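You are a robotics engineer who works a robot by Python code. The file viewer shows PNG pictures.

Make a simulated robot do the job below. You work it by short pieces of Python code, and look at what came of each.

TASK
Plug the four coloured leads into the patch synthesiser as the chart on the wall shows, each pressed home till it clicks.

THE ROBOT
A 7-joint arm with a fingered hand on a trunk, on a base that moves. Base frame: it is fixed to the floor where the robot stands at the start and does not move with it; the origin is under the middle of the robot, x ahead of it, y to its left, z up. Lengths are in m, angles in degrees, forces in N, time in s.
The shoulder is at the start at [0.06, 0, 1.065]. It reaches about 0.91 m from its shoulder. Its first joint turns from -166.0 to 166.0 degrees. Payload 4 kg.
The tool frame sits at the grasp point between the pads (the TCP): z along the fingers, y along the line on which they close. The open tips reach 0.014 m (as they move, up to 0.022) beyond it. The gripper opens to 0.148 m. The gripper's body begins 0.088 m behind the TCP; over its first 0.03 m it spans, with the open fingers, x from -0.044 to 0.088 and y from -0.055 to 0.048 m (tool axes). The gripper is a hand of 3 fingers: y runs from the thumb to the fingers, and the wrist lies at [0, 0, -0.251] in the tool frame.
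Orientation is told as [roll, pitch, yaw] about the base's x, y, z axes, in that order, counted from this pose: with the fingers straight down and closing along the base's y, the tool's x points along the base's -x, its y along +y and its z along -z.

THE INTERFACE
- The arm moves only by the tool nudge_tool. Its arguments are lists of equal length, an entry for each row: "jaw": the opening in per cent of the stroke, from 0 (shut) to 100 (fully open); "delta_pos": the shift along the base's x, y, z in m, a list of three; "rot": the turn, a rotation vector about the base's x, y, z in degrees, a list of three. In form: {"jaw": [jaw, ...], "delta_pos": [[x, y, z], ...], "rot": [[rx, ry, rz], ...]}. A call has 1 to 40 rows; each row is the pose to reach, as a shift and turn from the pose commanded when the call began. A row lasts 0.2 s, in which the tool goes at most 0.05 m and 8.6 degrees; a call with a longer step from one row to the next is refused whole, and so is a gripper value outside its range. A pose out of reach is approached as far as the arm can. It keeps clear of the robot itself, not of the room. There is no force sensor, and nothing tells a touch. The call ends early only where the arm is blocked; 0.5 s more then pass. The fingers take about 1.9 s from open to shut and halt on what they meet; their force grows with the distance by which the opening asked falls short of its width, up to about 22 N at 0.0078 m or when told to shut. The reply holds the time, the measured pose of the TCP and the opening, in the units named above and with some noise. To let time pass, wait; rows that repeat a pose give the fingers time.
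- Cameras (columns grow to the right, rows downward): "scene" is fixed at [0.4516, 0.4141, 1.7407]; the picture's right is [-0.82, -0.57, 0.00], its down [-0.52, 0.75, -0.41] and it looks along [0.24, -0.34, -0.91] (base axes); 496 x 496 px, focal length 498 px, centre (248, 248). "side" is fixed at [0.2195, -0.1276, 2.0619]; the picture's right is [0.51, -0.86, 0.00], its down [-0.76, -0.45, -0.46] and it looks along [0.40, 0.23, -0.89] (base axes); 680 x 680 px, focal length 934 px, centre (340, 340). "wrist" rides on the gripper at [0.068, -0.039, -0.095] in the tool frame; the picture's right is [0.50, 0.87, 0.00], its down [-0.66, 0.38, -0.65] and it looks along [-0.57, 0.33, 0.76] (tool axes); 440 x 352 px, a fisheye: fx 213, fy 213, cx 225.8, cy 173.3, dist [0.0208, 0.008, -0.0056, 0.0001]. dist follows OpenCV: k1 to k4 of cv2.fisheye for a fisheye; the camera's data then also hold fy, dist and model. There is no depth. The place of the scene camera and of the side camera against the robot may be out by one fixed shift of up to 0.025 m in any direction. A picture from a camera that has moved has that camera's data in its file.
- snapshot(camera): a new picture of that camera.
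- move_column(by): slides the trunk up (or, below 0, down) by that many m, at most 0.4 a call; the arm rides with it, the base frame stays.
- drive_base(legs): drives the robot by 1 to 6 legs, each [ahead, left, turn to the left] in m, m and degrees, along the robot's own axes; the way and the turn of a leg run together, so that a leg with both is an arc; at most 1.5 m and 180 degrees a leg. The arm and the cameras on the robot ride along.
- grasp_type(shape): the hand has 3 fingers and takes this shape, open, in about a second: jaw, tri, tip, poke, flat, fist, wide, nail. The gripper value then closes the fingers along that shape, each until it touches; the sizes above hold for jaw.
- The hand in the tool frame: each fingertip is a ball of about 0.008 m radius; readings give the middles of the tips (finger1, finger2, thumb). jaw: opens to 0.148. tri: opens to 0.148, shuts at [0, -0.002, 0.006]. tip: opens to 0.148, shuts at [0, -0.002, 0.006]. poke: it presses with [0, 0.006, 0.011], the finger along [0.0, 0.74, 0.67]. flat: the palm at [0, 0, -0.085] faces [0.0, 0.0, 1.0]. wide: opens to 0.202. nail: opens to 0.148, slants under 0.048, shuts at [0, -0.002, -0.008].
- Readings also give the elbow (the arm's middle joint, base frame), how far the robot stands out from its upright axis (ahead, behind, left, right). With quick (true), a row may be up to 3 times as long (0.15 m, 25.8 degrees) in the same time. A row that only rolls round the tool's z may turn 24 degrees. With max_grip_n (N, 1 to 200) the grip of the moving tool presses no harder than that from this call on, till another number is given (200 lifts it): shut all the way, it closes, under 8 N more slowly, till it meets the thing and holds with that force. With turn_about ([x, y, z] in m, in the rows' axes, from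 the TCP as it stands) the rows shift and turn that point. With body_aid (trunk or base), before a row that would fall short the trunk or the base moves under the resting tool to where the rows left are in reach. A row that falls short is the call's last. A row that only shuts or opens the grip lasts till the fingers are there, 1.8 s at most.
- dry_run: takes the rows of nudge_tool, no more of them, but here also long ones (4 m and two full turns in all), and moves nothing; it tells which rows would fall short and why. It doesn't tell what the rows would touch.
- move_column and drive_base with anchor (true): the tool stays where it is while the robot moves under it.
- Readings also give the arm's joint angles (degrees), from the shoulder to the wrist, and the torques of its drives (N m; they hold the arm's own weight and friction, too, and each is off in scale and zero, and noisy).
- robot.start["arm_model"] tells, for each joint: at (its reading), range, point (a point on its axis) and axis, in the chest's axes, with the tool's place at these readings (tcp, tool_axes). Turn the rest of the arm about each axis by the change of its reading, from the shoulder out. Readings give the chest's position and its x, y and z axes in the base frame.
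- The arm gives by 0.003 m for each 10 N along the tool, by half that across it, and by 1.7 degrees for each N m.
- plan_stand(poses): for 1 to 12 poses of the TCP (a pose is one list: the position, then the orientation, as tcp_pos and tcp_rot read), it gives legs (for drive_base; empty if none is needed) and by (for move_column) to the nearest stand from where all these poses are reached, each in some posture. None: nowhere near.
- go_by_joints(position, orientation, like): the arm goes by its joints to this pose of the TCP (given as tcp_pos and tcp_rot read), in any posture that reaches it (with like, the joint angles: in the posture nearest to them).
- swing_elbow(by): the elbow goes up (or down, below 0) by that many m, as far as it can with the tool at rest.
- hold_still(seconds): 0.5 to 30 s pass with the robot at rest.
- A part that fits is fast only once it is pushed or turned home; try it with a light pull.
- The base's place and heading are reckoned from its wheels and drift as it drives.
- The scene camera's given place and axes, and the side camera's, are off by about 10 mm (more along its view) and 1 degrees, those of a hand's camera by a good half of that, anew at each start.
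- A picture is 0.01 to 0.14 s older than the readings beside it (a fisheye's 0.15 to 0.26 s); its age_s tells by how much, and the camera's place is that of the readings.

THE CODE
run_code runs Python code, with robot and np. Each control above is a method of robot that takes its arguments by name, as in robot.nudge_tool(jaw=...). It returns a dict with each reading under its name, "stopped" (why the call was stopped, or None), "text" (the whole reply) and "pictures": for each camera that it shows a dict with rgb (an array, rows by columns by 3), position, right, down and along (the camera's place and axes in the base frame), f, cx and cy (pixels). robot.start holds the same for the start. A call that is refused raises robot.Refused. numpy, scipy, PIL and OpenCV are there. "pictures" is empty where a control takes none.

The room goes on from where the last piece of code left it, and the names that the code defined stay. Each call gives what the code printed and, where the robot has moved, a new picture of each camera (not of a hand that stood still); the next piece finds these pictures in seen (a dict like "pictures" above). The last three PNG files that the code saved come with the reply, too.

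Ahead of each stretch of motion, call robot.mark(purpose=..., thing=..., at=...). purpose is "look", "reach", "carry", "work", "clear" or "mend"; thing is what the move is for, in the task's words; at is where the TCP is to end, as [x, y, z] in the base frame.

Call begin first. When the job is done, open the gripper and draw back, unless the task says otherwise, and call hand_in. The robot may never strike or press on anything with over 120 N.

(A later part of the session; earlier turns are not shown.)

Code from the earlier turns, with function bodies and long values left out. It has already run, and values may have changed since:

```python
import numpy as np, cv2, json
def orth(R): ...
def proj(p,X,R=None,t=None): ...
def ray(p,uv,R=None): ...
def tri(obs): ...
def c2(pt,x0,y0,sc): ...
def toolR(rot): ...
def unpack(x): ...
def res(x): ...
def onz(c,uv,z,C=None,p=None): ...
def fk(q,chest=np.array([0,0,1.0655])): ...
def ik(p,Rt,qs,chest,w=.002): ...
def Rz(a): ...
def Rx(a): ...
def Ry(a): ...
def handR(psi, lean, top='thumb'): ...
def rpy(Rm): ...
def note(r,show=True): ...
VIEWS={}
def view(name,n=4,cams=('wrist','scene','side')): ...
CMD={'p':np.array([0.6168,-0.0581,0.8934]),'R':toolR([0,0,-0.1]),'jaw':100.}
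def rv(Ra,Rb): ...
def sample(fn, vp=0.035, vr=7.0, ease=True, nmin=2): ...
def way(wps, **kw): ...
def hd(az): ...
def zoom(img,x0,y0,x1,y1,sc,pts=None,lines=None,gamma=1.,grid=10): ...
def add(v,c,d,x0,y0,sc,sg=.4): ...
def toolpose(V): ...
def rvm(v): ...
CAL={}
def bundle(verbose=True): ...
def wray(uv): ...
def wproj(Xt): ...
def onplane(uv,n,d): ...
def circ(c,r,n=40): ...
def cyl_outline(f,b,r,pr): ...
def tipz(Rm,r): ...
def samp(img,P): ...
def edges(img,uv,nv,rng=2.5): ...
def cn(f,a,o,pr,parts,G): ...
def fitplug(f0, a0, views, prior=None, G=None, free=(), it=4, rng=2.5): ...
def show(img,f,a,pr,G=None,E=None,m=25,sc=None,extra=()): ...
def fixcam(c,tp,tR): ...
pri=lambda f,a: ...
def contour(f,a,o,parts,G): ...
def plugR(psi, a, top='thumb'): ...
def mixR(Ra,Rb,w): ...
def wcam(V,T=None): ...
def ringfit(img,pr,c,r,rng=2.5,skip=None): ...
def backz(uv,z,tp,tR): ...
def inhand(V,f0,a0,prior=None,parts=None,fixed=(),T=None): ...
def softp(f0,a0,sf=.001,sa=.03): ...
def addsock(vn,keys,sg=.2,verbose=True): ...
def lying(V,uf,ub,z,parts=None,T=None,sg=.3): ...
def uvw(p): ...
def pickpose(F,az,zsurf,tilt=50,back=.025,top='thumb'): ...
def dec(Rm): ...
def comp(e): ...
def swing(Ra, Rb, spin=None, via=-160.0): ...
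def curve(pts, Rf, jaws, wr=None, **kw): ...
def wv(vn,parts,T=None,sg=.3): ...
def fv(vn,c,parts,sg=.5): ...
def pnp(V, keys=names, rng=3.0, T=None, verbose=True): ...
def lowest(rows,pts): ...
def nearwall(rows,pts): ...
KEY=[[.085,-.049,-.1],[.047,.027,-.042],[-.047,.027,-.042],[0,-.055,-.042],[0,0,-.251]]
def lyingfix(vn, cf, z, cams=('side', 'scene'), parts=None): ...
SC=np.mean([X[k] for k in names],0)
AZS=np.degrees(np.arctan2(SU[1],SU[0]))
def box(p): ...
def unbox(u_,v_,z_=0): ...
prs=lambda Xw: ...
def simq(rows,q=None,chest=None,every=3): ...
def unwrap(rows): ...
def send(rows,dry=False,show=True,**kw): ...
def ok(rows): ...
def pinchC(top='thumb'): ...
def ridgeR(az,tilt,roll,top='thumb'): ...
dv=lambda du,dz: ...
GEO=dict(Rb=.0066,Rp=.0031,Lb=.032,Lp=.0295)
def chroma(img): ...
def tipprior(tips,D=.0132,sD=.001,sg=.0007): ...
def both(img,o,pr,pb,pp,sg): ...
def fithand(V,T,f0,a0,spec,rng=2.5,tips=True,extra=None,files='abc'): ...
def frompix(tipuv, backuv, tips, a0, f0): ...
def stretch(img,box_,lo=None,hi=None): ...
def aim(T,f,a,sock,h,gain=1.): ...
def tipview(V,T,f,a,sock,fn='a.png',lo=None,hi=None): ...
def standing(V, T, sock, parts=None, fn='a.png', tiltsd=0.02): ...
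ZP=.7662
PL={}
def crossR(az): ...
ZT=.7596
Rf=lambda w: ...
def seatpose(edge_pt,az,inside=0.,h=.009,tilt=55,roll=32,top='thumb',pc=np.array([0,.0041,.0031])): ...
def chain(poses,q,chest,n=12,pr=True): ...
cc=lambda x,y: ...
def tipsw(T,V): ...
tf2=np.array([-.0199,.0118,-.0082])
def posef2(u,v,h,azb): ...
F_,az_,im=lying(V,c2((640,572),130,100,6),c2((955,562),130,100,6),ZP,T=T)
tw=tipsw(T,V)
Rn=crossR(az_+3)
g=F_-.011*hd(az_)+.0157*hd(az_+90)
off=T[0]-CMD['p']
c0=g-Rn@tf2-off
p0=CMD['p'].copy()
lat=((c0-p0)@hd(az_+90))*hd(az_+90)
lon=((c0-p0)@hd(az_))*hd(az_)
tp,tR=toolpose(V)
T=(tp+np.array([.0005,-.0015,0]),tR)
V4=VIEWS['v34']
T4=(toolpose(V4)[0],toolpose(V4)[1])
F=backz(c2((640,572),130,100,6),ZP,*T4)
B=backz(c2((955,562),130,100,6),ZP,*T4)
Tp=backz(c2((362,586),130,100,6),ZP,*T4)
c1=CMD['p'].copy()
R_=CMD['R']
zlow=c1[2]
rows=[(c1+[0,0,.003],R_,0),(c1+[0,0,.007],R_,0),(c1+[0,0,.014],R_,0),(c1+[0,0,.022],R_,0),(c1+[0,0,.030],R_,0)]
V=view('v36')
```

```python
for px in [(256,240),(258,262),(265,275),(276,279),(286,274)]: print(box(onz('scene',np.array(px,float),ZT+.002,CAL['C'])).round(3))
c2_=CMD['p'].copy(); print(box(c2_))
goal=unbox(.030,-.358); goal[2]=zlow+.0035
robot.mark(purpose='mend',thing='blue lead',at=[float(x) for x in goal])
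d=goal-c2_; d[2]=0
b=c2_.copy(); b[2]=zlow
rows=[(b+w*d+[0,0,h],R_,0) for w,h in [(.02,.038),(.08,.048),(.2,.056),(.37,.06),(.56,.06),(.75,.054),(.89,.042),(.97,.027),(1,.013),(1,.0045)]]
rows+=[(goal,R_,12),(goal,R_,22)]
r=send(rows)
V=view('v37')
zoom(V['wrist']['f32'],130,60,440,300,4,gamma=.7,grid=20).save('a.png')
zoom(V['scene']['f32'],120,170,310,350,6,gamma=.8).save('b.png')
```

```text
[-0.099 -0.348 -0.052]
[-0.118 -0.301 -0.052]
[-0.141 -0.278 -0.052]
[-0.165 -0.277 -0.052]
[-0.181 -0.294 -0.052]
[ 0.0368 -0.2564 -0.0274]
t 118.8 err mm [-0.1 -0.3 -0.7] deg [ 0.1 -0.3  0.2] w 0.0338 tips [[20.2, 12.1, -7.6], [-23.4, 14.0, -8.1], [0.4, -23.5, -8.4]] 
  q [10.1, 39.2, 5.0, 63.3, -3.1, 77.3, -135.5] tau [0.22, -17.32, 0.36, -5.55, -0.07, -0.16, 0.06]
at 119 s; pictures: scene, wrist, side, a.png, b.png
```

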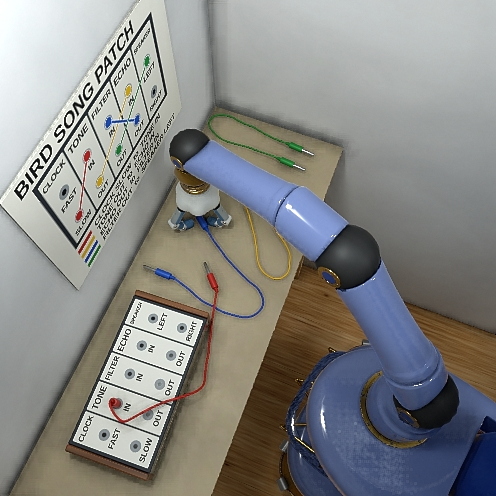

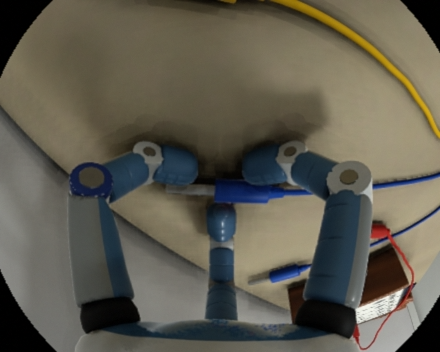

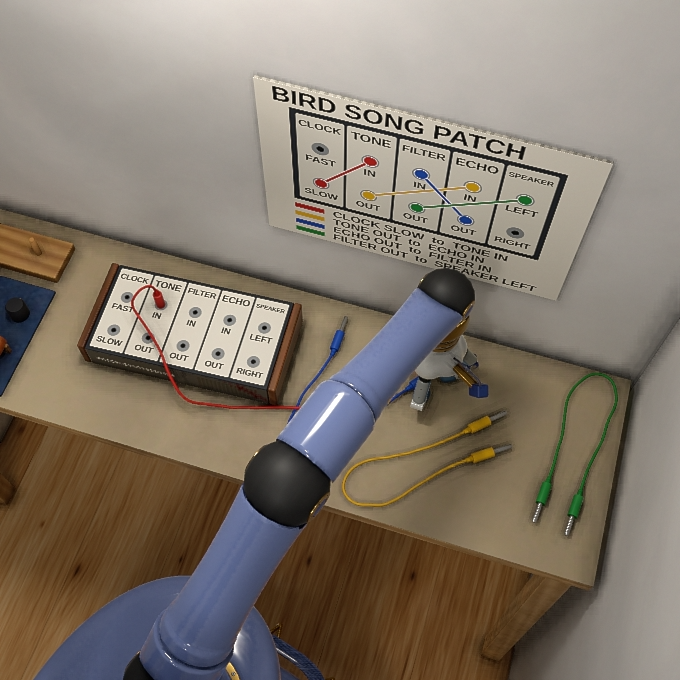

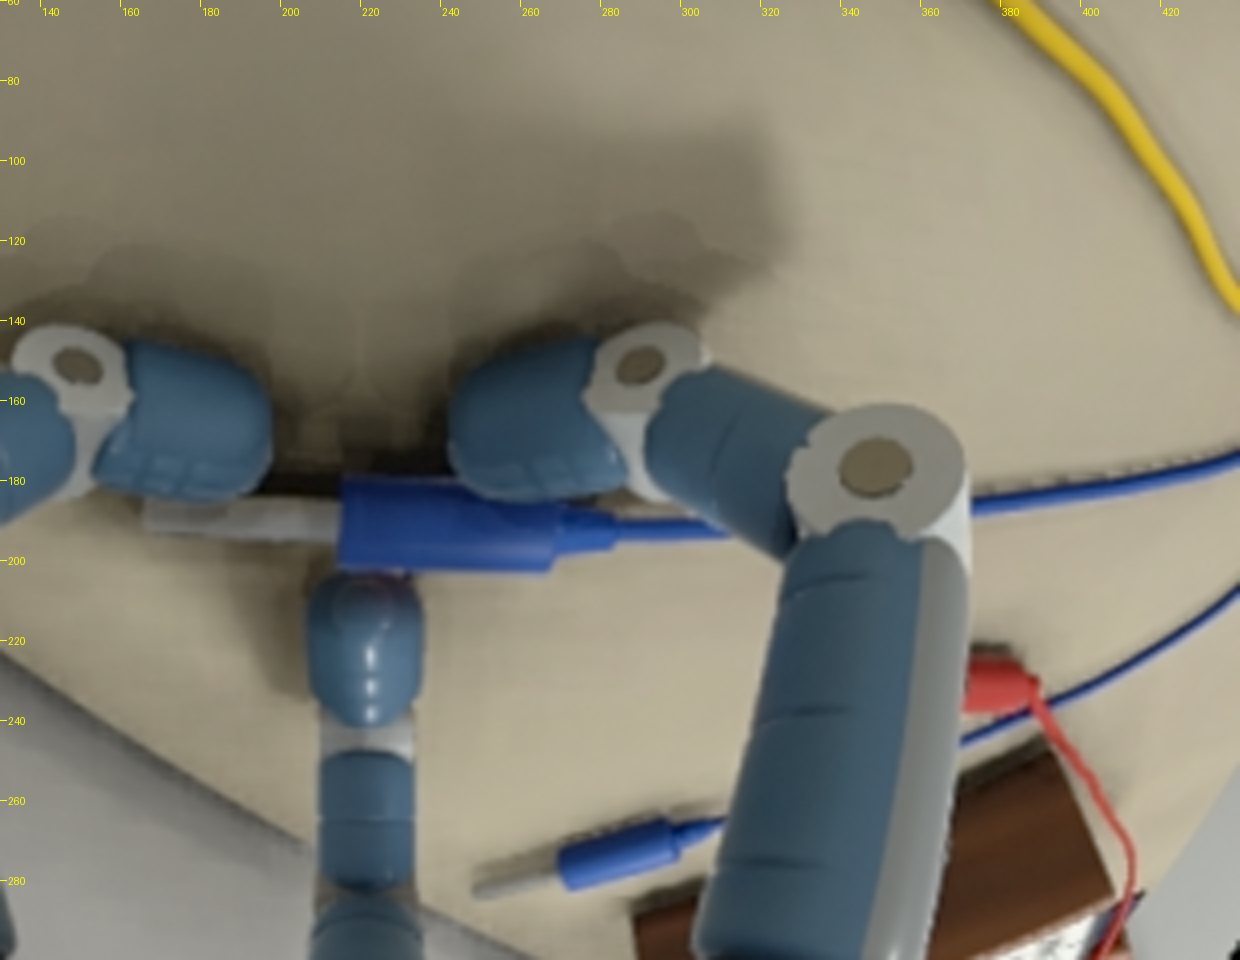

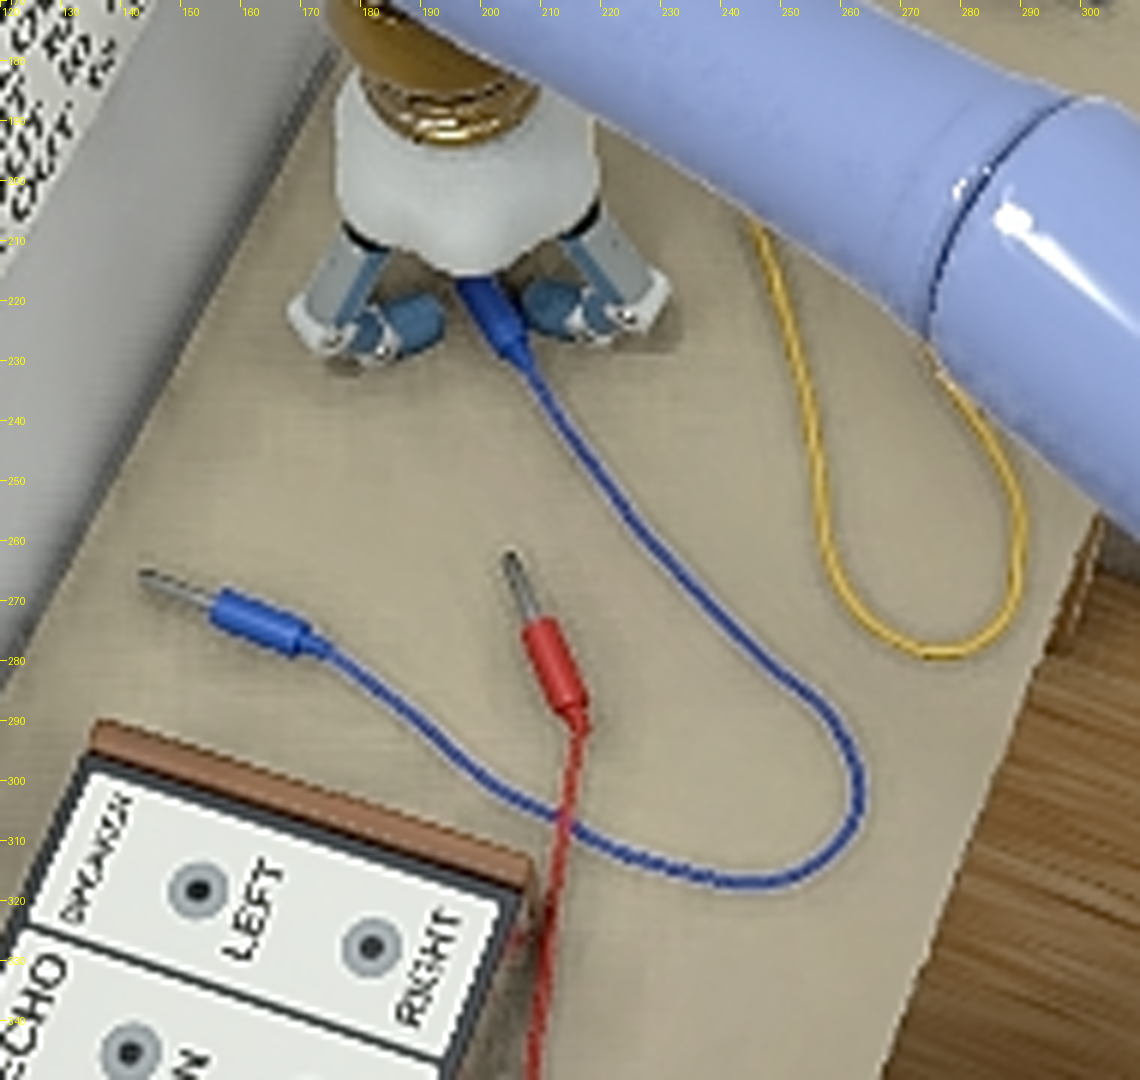

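```python
cc=lambda x,y:c2((x,y),120,170,6)
Fr,azr,ims=lyingfix('v37',('scene',cc(538,625),cc(570,708)),ZP,cams=('scene',)); ims[0].save('c.png'); print(box(Fr),azr-AZS)
Fb1,azb1,ims=lyingfix('v37',('scene',cc(217,605),cc(303,640)),ZP,cams=('scene','side')); print(box(Fb1),azb1-AZS)
PL['b1']=(Fb1,azb1); PL['r1']=(Fr,azr)
OFF=np.array([.0005,-.0015,-.0008])
def nailpose(F,az,zs,h,s=-.009,l=.0162,dz=3):
    Rm=crossR(az+dz); g=F+s*hd(az)+l*hd(az+90); g[2]=zs+h
    return g-Rm@tf2-OFF,Rm
p1,R1=nailpose(Fr,azr,ZT,.026)
p0=CMD['p'].copy()
robot.mark(purpose='reach',thing='red lead',at=[float(x) for x in nailpose(Fr,azr,ZT,.0045)[0]])
rows=curve([p0+[0,0,.018],p0+.25*(p1-p0)+[0,0,.03],p0+.8*(p1-p0)+[0,0,.018],p1],lambda w:mixR(R_,R1,w),[22,22,20,20],wr=[0,.25,.9,1],vp=.03)
print(len(rows))
r=send(rows,max_grip_n=8)
V=view('v38'); T=pnp(V)
zoom(V['wrist']['f32'],130,100,330,260,6,gamma=.7).save('a.png')
```

```text
front [0.7219 0.1547 0.7662] [-0.1594  0.4043  0.7662] az -31.9 cost 2.6
[-0.033  -0.2407 -0.0479] -48.586752665329044
front [0.8165 0.2113 0.7662] [-0.0543  0.4375  0.7662] az 12.4 cost 10.8
[ 0.0739 -0.2137 -0.0479] -4.351533072304948
8
t 120.9 err mm [ 0.3  0.5 -0.6] deg [-0.1 -0.2  0.1] w 0.0292 tips [[19.3, 11.2, -7.6], [-20.3, 10.9, -8.2], [-0.7, -22.8, -7.8]] 
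  q [2.2, 18.6, 6.3, 93.2, -2.4, 68.1, -116.6] tau [0.24, -12.36, 0.5, -6.34, 0.03, 0.01, 0.0]
too few sockets ['LEFT']
at 121 s; pictures: scene, wrist, side, c.png, a.png
```

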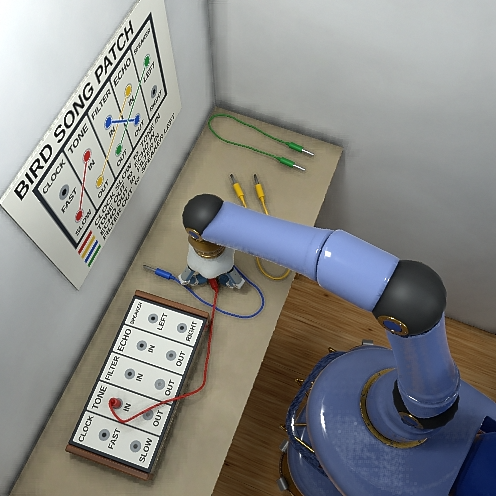

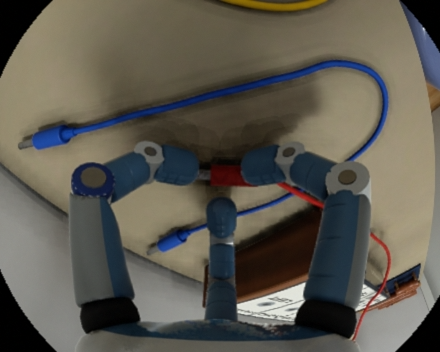

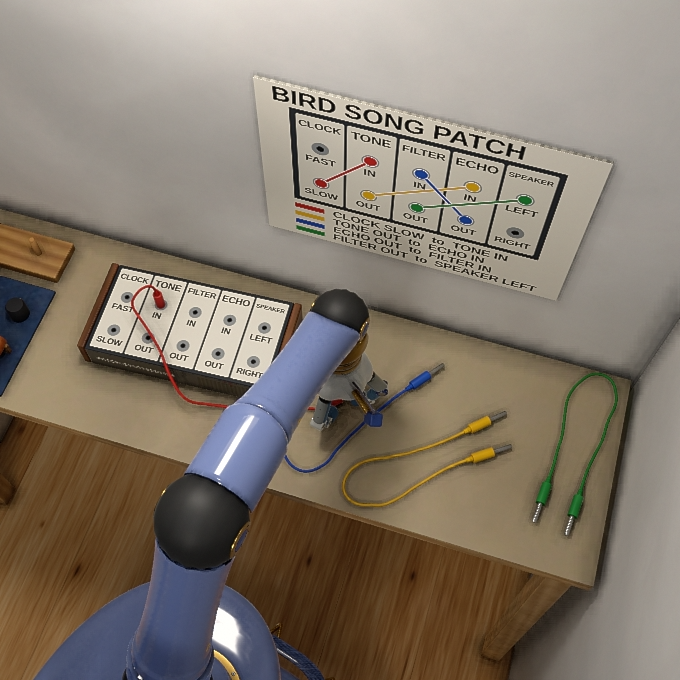

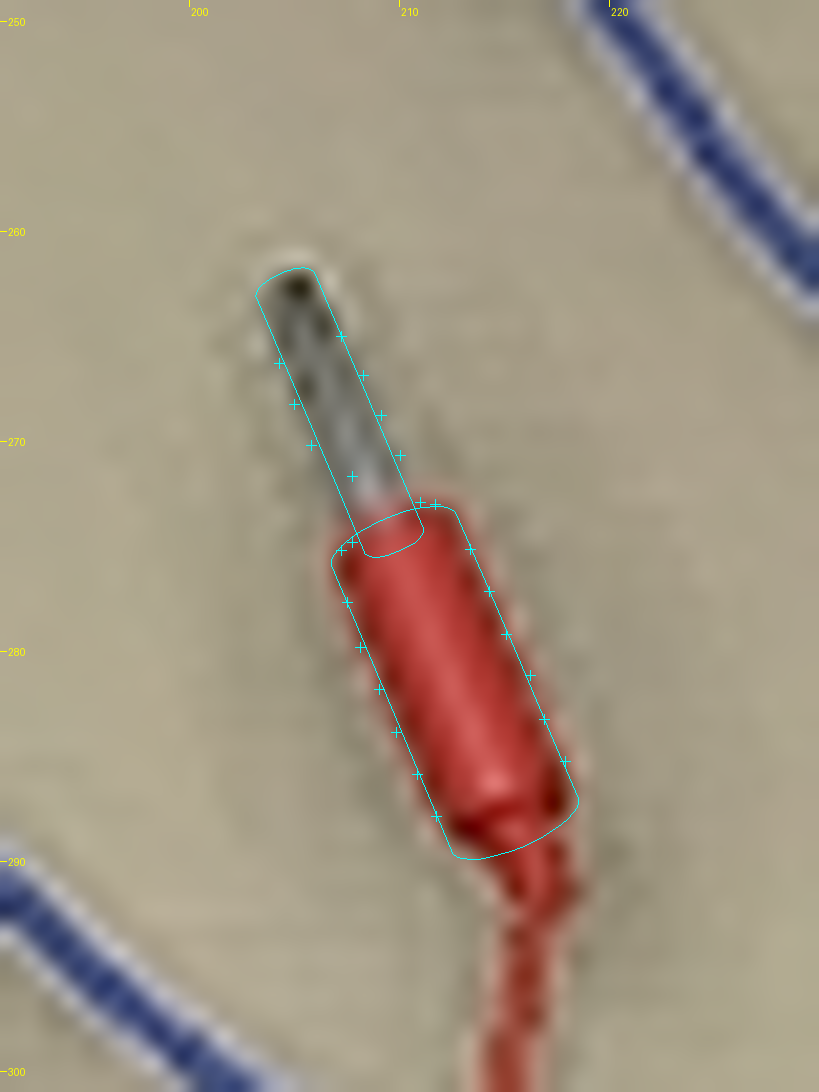

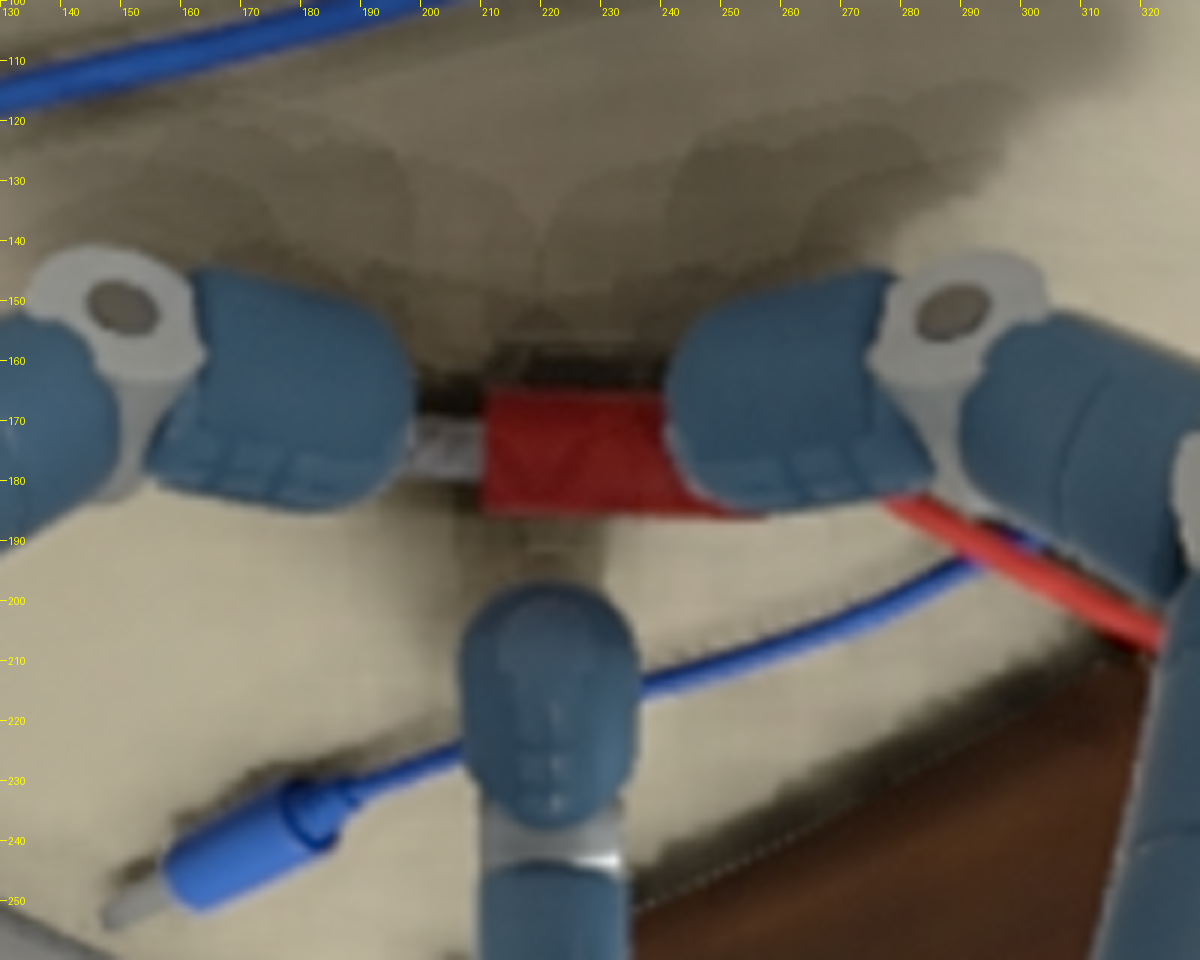

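```python
tp,tR=toolpose(V); T=(tp+np.array([.0005,-.0015,0]),tR)
F=backz(c2((484,452),130,100,6),ZP,*T); B=backz(c2((660,454),130,100,6),ZP,*T); az_=np.degrees(np.arctan2(*(F-B)[1::-1]))
print(F,az_,Fr,azr, T[0]-CMD['p'])
az_=(az_+azr)/2
tw=tipsw(T,V); print([( round((t-F)@hd(az_),4), round((t-F)@hd(az_+90),4), round(t[2]-ZT,4)) for t in tw])
g=F-.0075*hd(az_)+.0163*hd(az_+90); dlt=g-tw[1]; dlt[2]=0
c0=CMD['p']+dlt; c0[2]=zlow; R_=CMD['R']; print(dlt,c0)
rows=[(c0+[0,0,.014],R_,20),(c0+[0,0,.006],R_,20),(c0,R_,20),(c0,R_,0)]
r=send(rows,max_grip_n=5)
t=np.array(r['fingertips']); rr=np.hypot(t[:,0],t[:,1]); print(rr)
if rr.mean()>.015:
    robot.mark(purpose='carry',thing='red lead',at=[float(x) for x in unbox(-.033,-.095,.001)])
    rows=[(c0+[0,0,h],R_,0) for h in (.003,.007,.014,.022,.030)]
    r=send(rows)
V=view('v39')
zoom(V['wrist']['f32'],130,100,330,260,6,gamma=.7).save('a.png')
```

```text
[0.7218 0.1557 0.7662] -29.699745104325373 [0.7219 0.1547 0.7662] -31.88321634555838 [ 0.0007 -0.0021 -0.0006]
[(np.float64(-0.0256), np.float64(-0.0198), np.float64(0.0255)), (np.float64(-0.0068), np.float64(0.0151), np.float64(0.0262)), (np.float64(0.0138), np.float64(-0.0181), np.float64(0.0258))]
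[0.     0.0014 0.    ] [0.7113 0.1558 0.7567]
t 122.5 err mm [-0.8  0.8  2.7] deg [-0.1 -0.3  0.2] w 0.0193 tips [[14.8, 8.8, -9.4], [-14.6, 9.2, -8.9], [-0.9, -15.8, -8.4]] 
  q [2.0, 19.6, 6.5, 95.2, -2.6, 65.2, -116.2] tau [0.34, -9.16, 0.1, -3.54, -0.07, 0.11, 0.01]
[0.0172 0.0173 0.0158]
t 124.0 err mm [-0.2 -1.3 -1.1] deg [-0.1 -0.3  0.1] w 0.0171 tips [[12.7, 6.7, -9.7], [-14.8, 7.6, -9.0], [-0.3, -14.6, -9.0]] 
  q [2.2, 18.1, 6.6, 92.4, -2.4, 69.5, -116.5] tau [0.08, -12.54, 0.38, -6.41, -0.06, 0.04, 0.06]
at 124 s; pictures: scene, wrist, side, a.png
```

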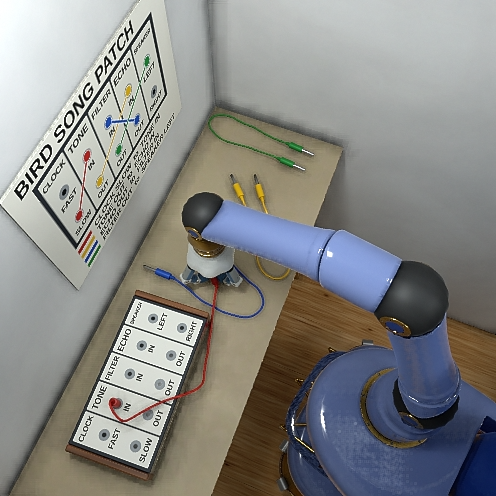

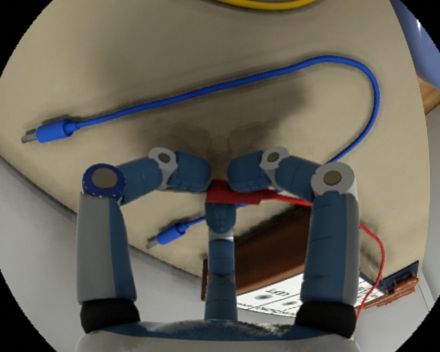

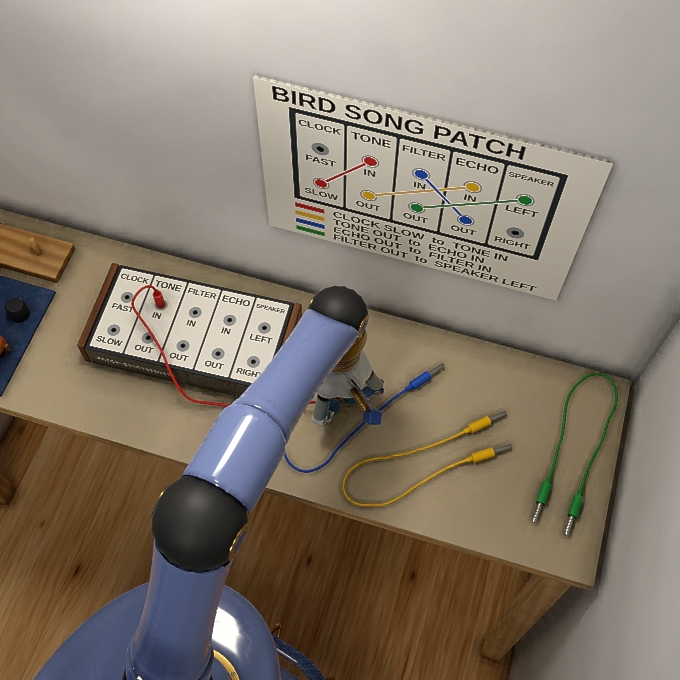

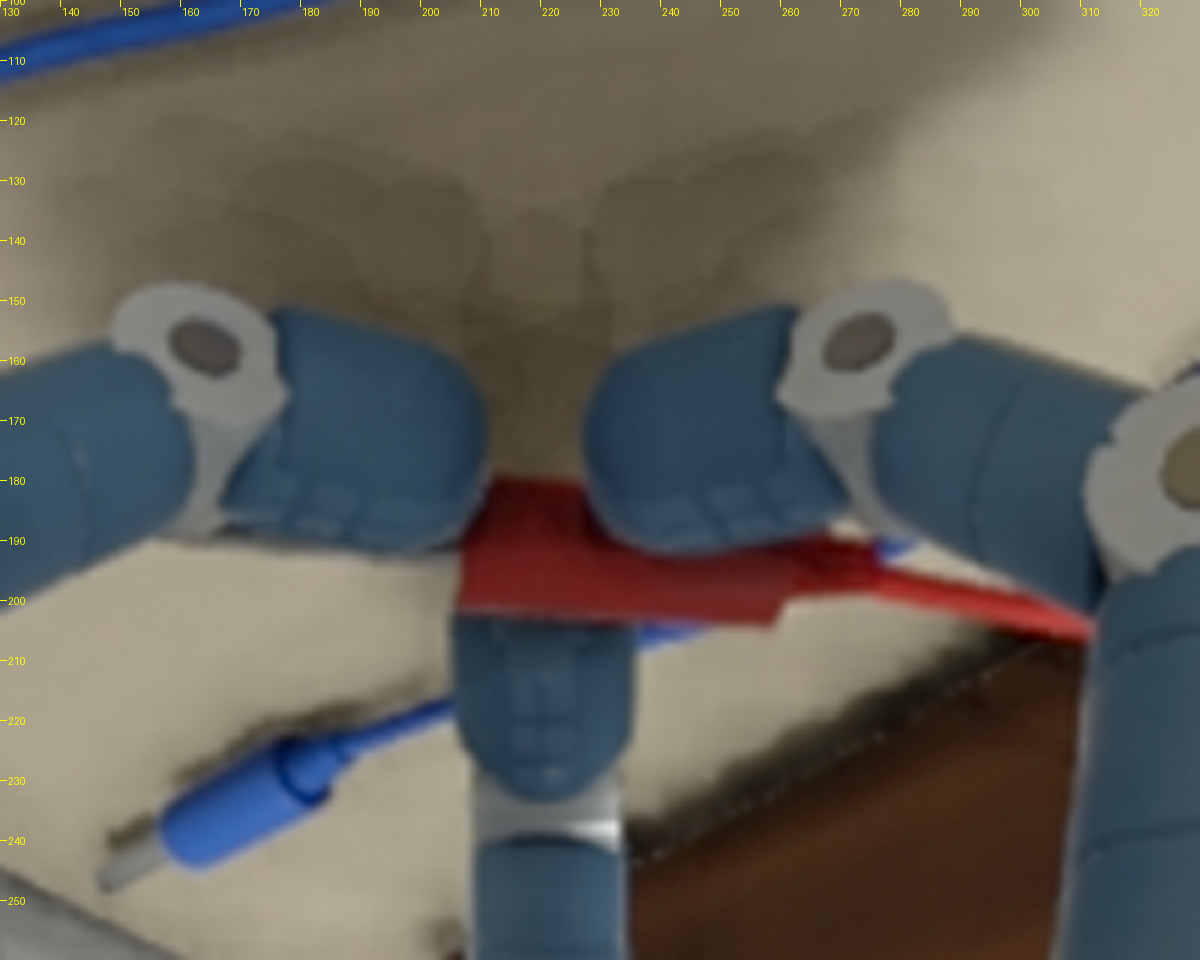

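```python
p0=CMD['p'].copy(); R0_=CMD['R']; R1=crossR(AZS-78+3)
goal=unbox(-.034,-.0975)-OFF; goal[2]=zlow+(SC[2]-ZT)+.0045
def at(w,h): q=p0+(goal-p0)*w; q[2]=zlow+h; return q
rows=curve([at(.03,.052),at(.2,.076),at(.55,.084),at(.88,.078),at(1,.066)],lambda w:mixR(R0_,R1,w),[0]*5,wr=[0,.1,.5,.9,1],vp=.022)
rows+=[(goal,R1,0)]
print(len(rows))
if ok(rows):
    r=send(rows)
    V=view('v40'); T=pnp(V)
    zoom(V['wrist']['f32'],0,0,440,352,3,gamma=.8,grid=20).save('a.png')
    zoom(V['side']['f32'],70,250,340,470,5,gamma=.8,grid=20).save('b.png')
    print(tipsw(T,V)[:,2]-SC[2])
```

```text
11
every row is in reach
t 126.7 err mm [-1.7  0.4 -1.3] deg [-0.   0.2 -0.1] w 0.0162 tips [[11.8, 6.3, -9.4], [-14.8, 7.6, -9.0], [-0.3, -14.6, -9.0]] 
  q [-13.6, 16.7, 9.0, 89.3, -2.6, 74.3, -68.8] tau [-0.2, -12.94, 0.24, -6.04, -0.08, 0.07, 0.03]
pnp ['FAST', 'EIN', 'LEFT', 'SLOW', 'TOUT'] shift mm [ 2.  -3.5  0.1] deg [-0.13 -0.05  0.41] cost 2.2
[0.0097 0.0093 0.0093]
at 127 s; pictures: scene, wrist, side, a.png, b.png
```

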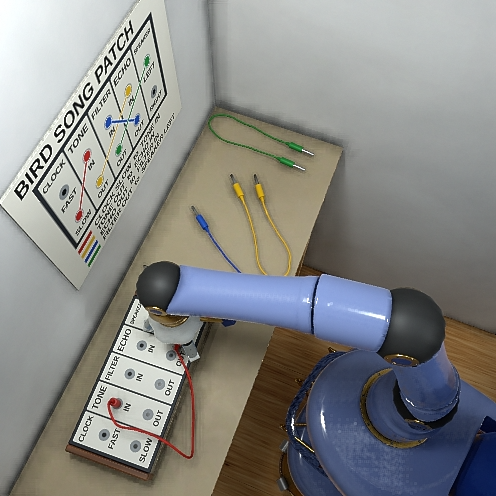

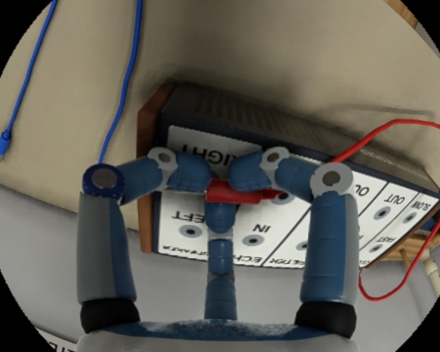

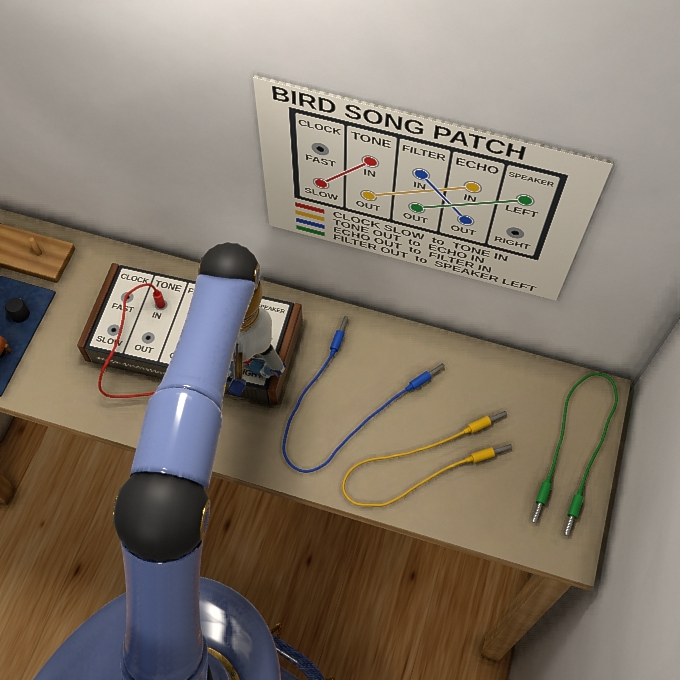

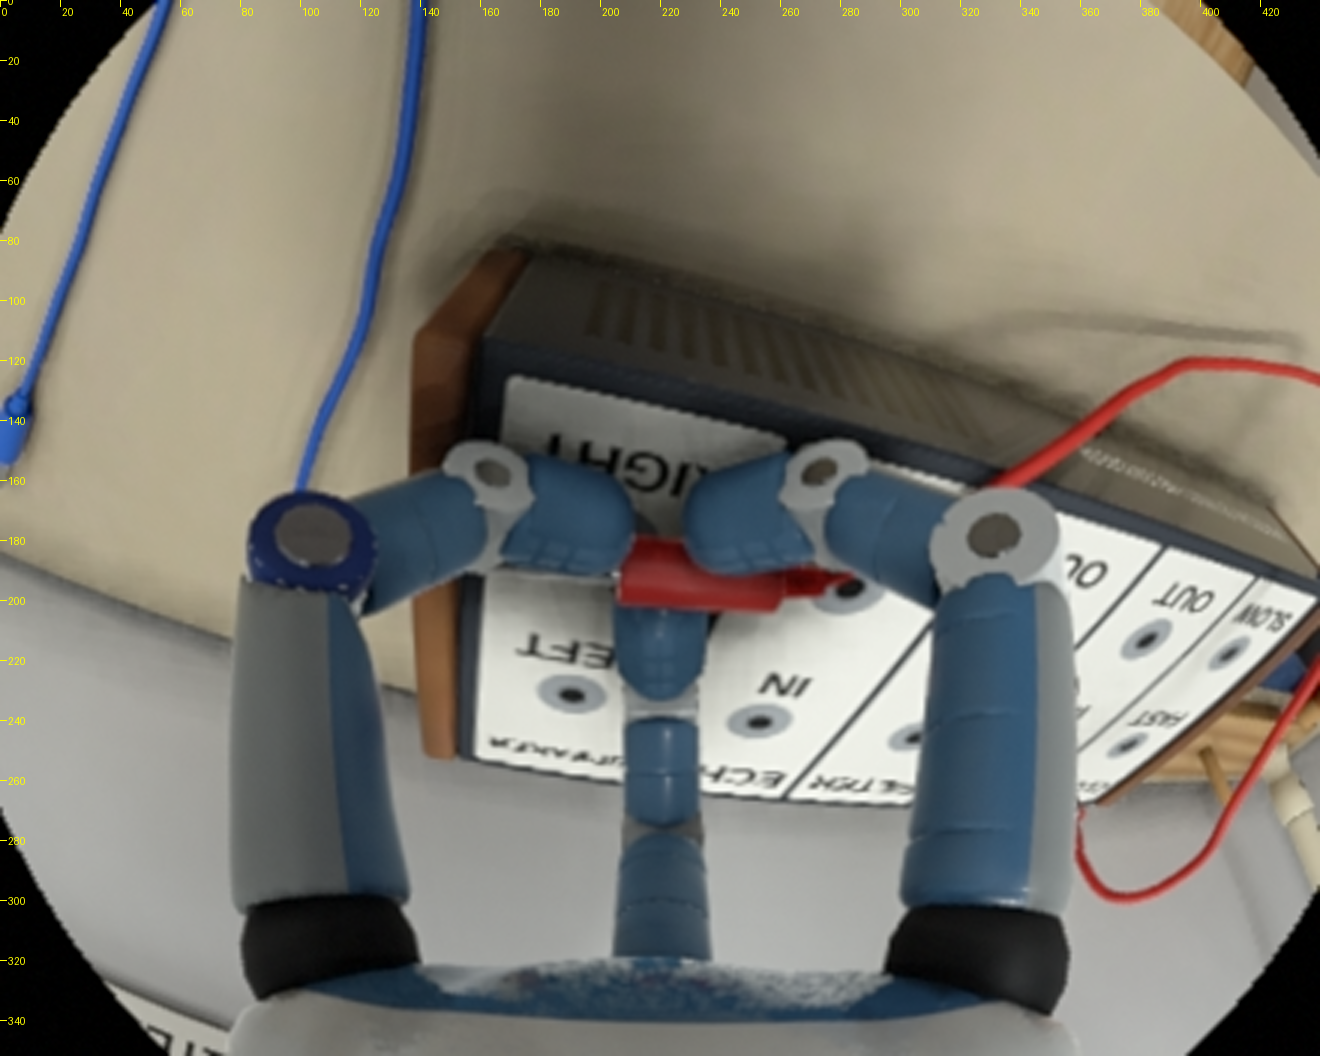

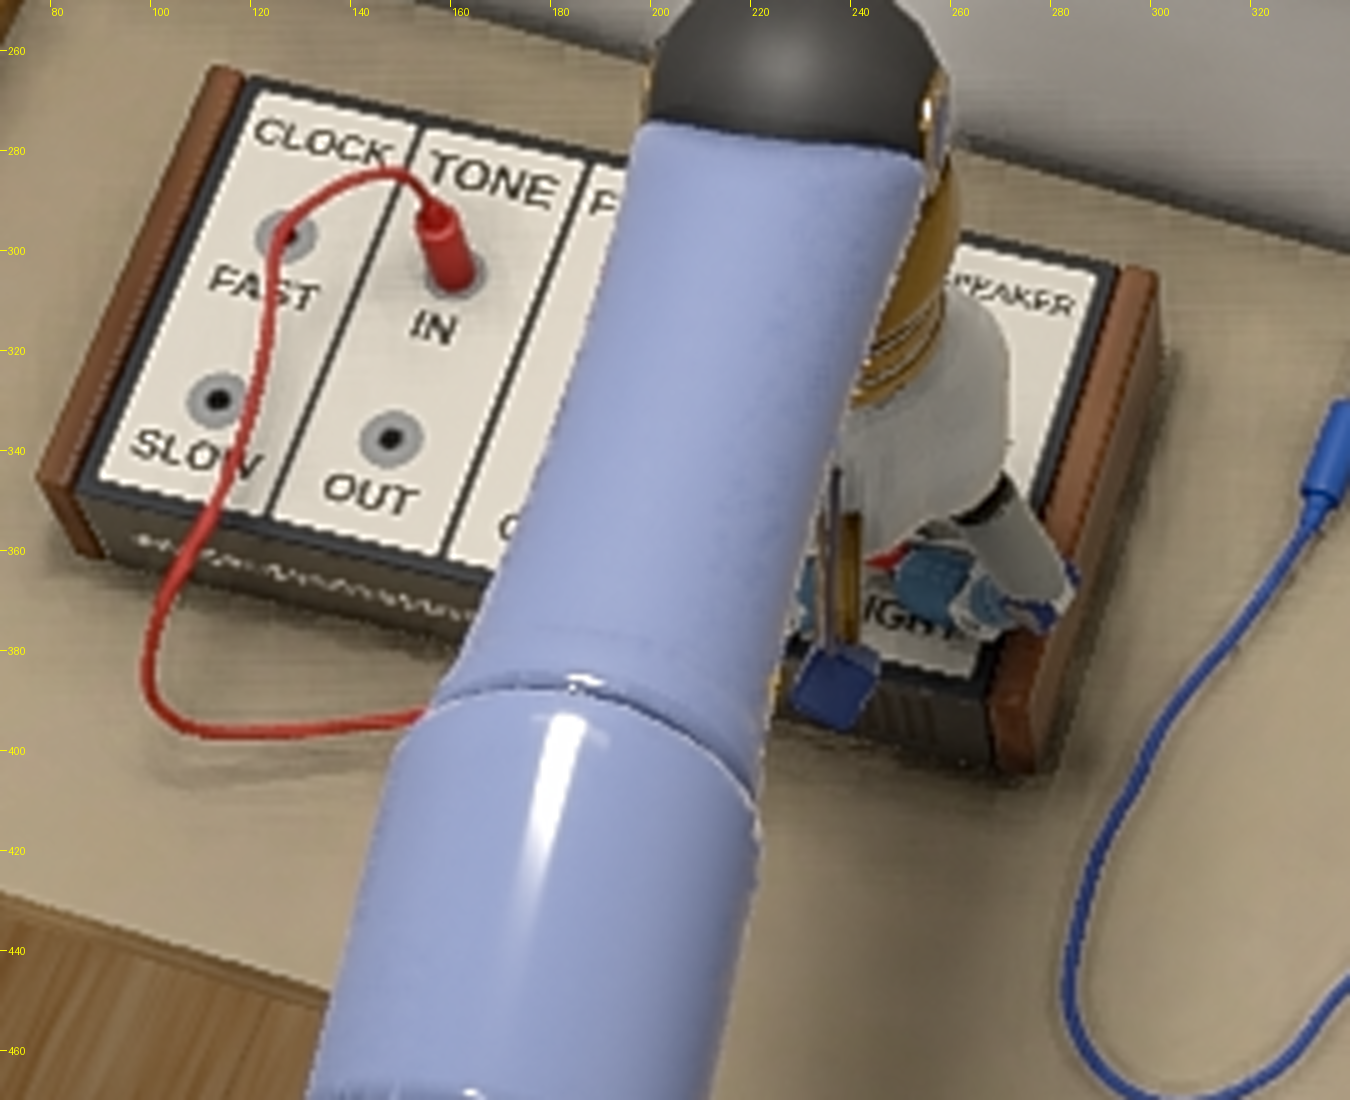

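```python
p0=CMD['p'].copy(); R_=CMD['R']
r=send([(p0-[0,0,.001],R_,10),(p0-[0,0,.001],R_,22)])
V=view('v41'); T=pnp(V)
zoom(V['wrist']['f32'],130,100,330,260,6,gamma=.7).save('a.png')
```

```text
t 128.4 err mm [-1.8  0.  -0.3] deg [-0.1  0.1 -0.1] w 0.0372 tips [[21.4, 11.7, -7.0], [-24.1, 13.6, -8.7], [0.3, -27.4, -8.4]] 
  q [-13.7, 16.7, 9.0, 89.3, -2.6, 74.3, -68.8] tau [-0.46, -11.41, 0.58, -5.28, 0.21, 0.04, 0.06]
pnp ['FIN', 'EIN', 'LEFT', 'SLOW', 'TOUT', 'EOUT'] shift mm [ 1.4 -2.7 -0.3] deg [-0.12 -0.08 -0.09] cost 1.3
at 128 s; pictures: scene, wrist, side, a.png
```

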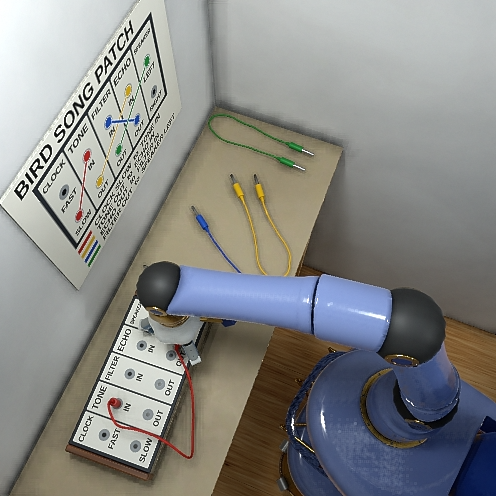

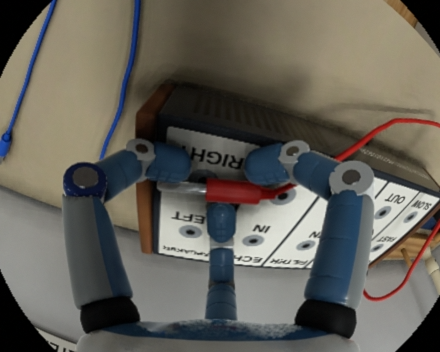

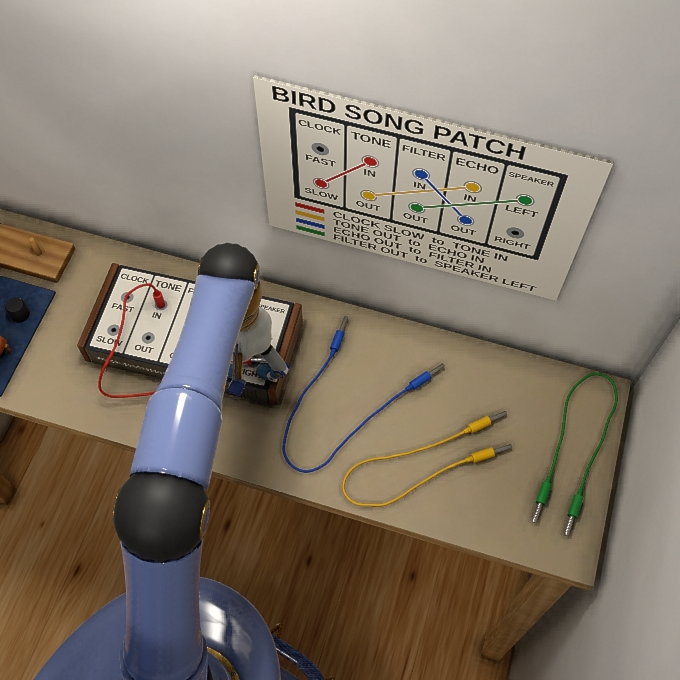

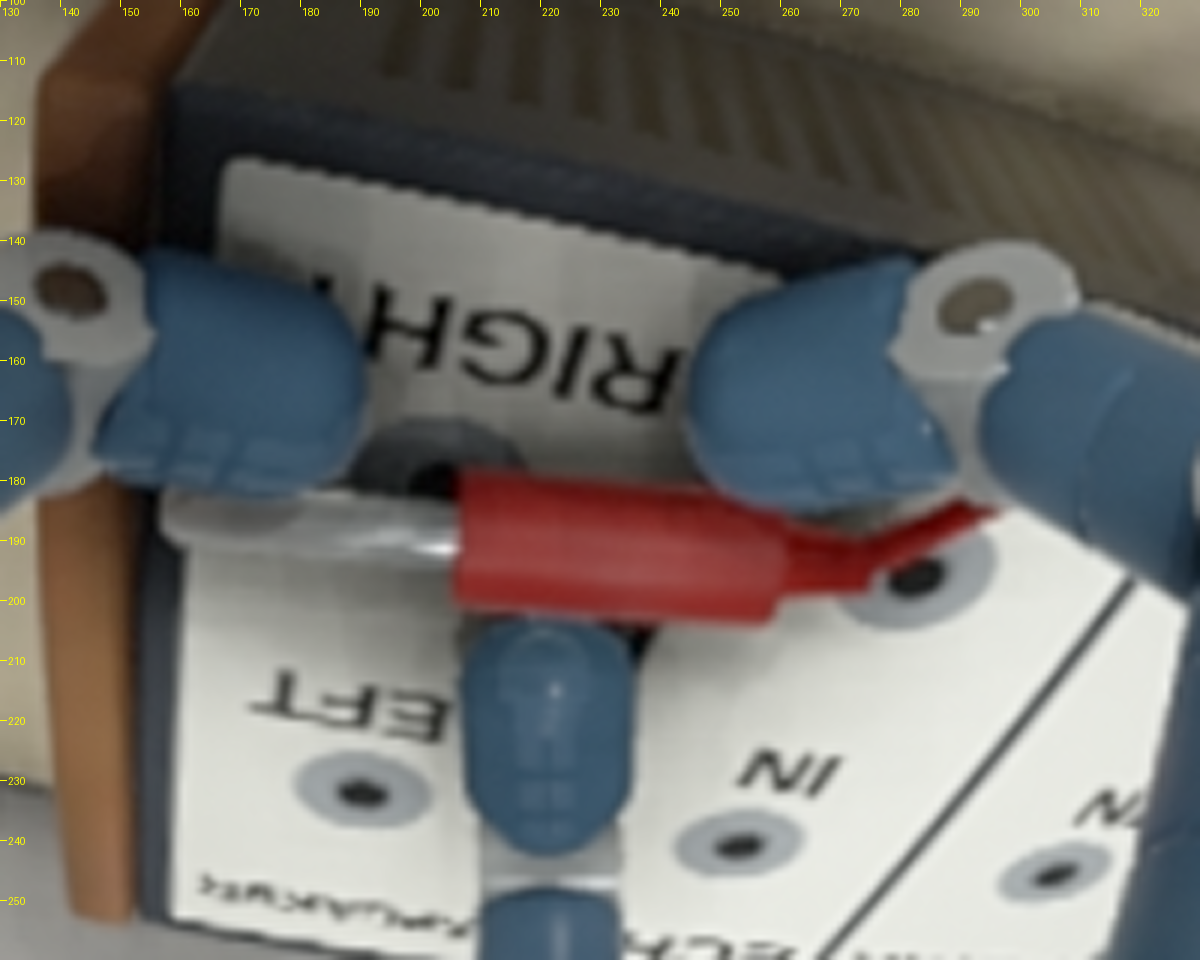

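```python
ZS=SC[2]
pts=[('side','Rb',1,-.024,-.002,6),('side','Rb',-1,-.024,-.002,6),('side','Rp',1,.002,.012,3),('side','Rp',-1,.002,.012,3),('front',[-60,-45,45,60]),('back',[-110,-120,110,120])]
Fr,azr,im=lying(V,c2((458,537),130,100,6),c2((783,565),130,100,6),ZS+.0066,parts=pts,T=T); im.save('c.png'); print(box(Fr),azr-AZS)
OFF=T[0]-CMD['p']; print(OFF); OFF=np.array([.0005,-.0025,-.001])
G,Rg=pickpose(Fr,azr,ZS,55,back=.022)
p0=CMD['p'].copy(); R0_=CMD['R']
robot.mark(purpose='clear',thing='red lead',at=[float(x) for x in p0+[0,0,.045]])
up=[(p0+[0,0,h],R0_,22) for h in(.008,.025,.045)]
hov=G-OFF+[0,0,.016]
sav=dict(CMD); CMD.update(p=up[-1][0],jaw=100.)
Rf=swing(R0_,Rg,spin=0,via=azr+180)
Rf=lambda w:mixR(R0_,Rg,w)
rows=curve([hov+[0,0,.04],hov+[0,0,.02],hov],Rf,[55,24,20],wr=[.5,.93,1])
CMD.update(sav)
print(len(rows),lowest(rows,KEY)); simq(up+rows); ok(up+rows)
```

```text
front [0.6868 0.2852 0.8208] az -64.6 cost 32.1
[-0.0291 -0.1056  0.0067] -81.35004025581824
[ 0.0004 -0.0025 -0.0006]
code80:11: UserWarning: Gimbal lock detected. Setting third angle to zero since it is not possible to uniquely determine all angles.
  Rf=swing(R0_,Rg,spin=0,via=azr+180)
11 [np.float64(0.95), np.float64(0.855), np.float64(0.855), np.float64(0.908), np.float64(0.997)]
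1 [-14.  17.   9.  88.  -3.  76. -69.] 0.0
4 [-15.  16.   9.  81.  -5.  83. -68.] 0.0
7 [-25.  19.  10.  75. -21.  92. -64.] 0.0
10 [-33.  22.  10.  77. -37.  96. -63.] 0.0
13 [-40.  25.   9.  86. -51.  96. -58.] 0.0
14 [-41.  26.   9.  88. -52.  95. -56.] 0.0
every row is in reach
at 128 s; pictures: scene, wrist, side, c.png
```

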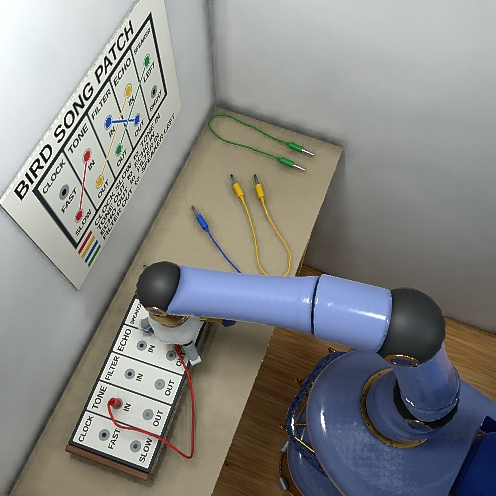

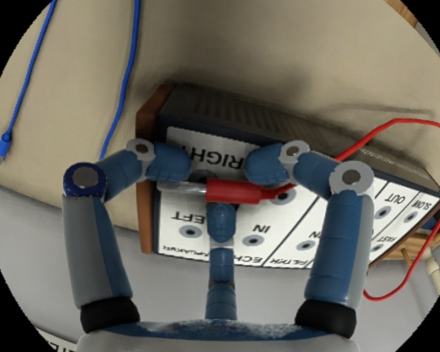

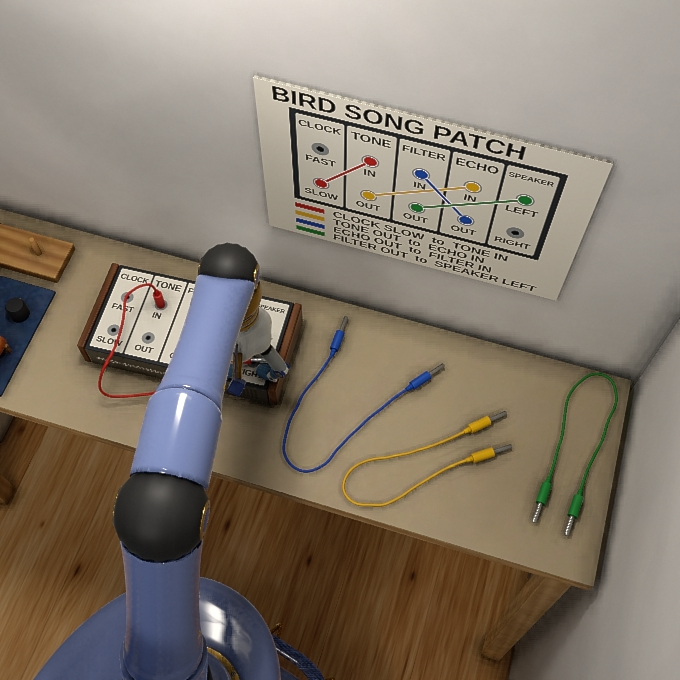

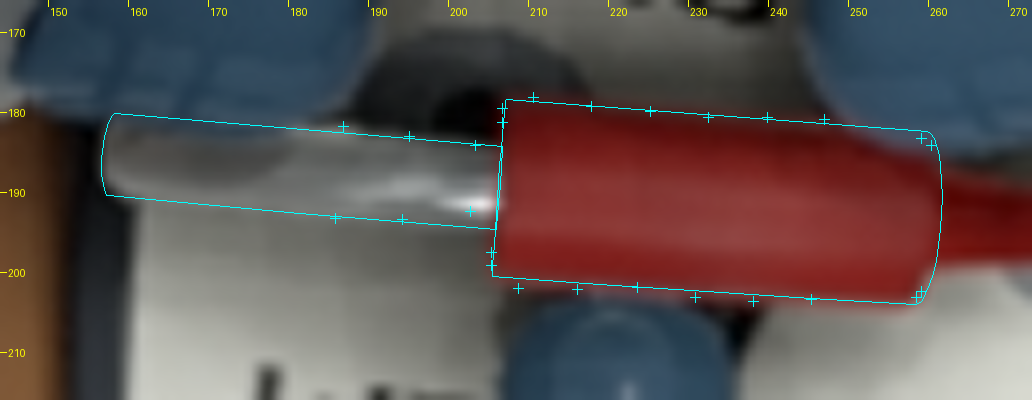

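```python
r=send(up,max_grip_n=8)
robot.mark(purpose='reach',thing='red lead',at=[float(x) for x in G-OFF])
r=note(robot.grasp_type(shape='jaw'),False); CMD['jaw']=100.
r=send(rows+[rows[-1]],max_grip_n=8)
V=view('v42'); T=pnp(V)
pr=wcam(V,T); a=hd(azr)
zoom(V['wrist']['f32'],130,80,330,260,6,gamma=.7,lines=[cyl_outline(Fr,Fr-.032*a,GEO['Rb'],pr),cyl_outline(Fr+.0295*a,Fr,.0031,pr)]).save('a.png')
tw=tipsw(T,V); print([( round((t-Fr)@hd(azr),4), round((t-Fr)@hd(azr+90),4), round(t[2]-ZS,4)) for t in tw], T[0]-CMD['p'])
```

```text
t 129.4 err mm [-0.8  0.4 -0.4] deg [-0.   0.1 -0.1] w 0.0311 tips [[21.4, 11.7, -7.0], [-21.3, 12.1, -8.4], [-0.4, -24.2, -7.8]] 
  q [-13.7, 15.8, 9.2, 82.6, -2.4, 81.8, -68.8] tau [-0.13, -11.76, 0.47, -6.42, -0.05, 0.06, 0.06]
t 133.2 err mm [-0.7  0.8 -1.2] deg [ 0.2 -0.1  0.2] w 0.0287 tips [[18.0, 11.0, 5.7], [-17.7, 11.2, 5.2], [-0.2, -21.6, 6.0]] 
  q [-42.2, 25.8, 7.3, 88.4, -51.8, 94.3, -56.3] tau [0.13, -14.12, 0.17, -5.68, -0.75, 0.51, 0.03]
pnp ['FIN', 'LEFT', 'EOUT'] shift mm [-0.3 -2.5 -0.3] deg [ 0.04  0.01 -0.16] cost 0.5
[(np.float64(-0.0249), np.float64(-0.0181), np.float64(0.0247)), (np.float64(-0.0255), np.float64(0.0176), np.float64(0.0249)), (np.float64(-0.006), np.float64(0.0), np.float64(0.0513))] [-0.0002 -0.0013 -0.0016]
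at 133 s; pictures: scene, wrist, side, a.png
```

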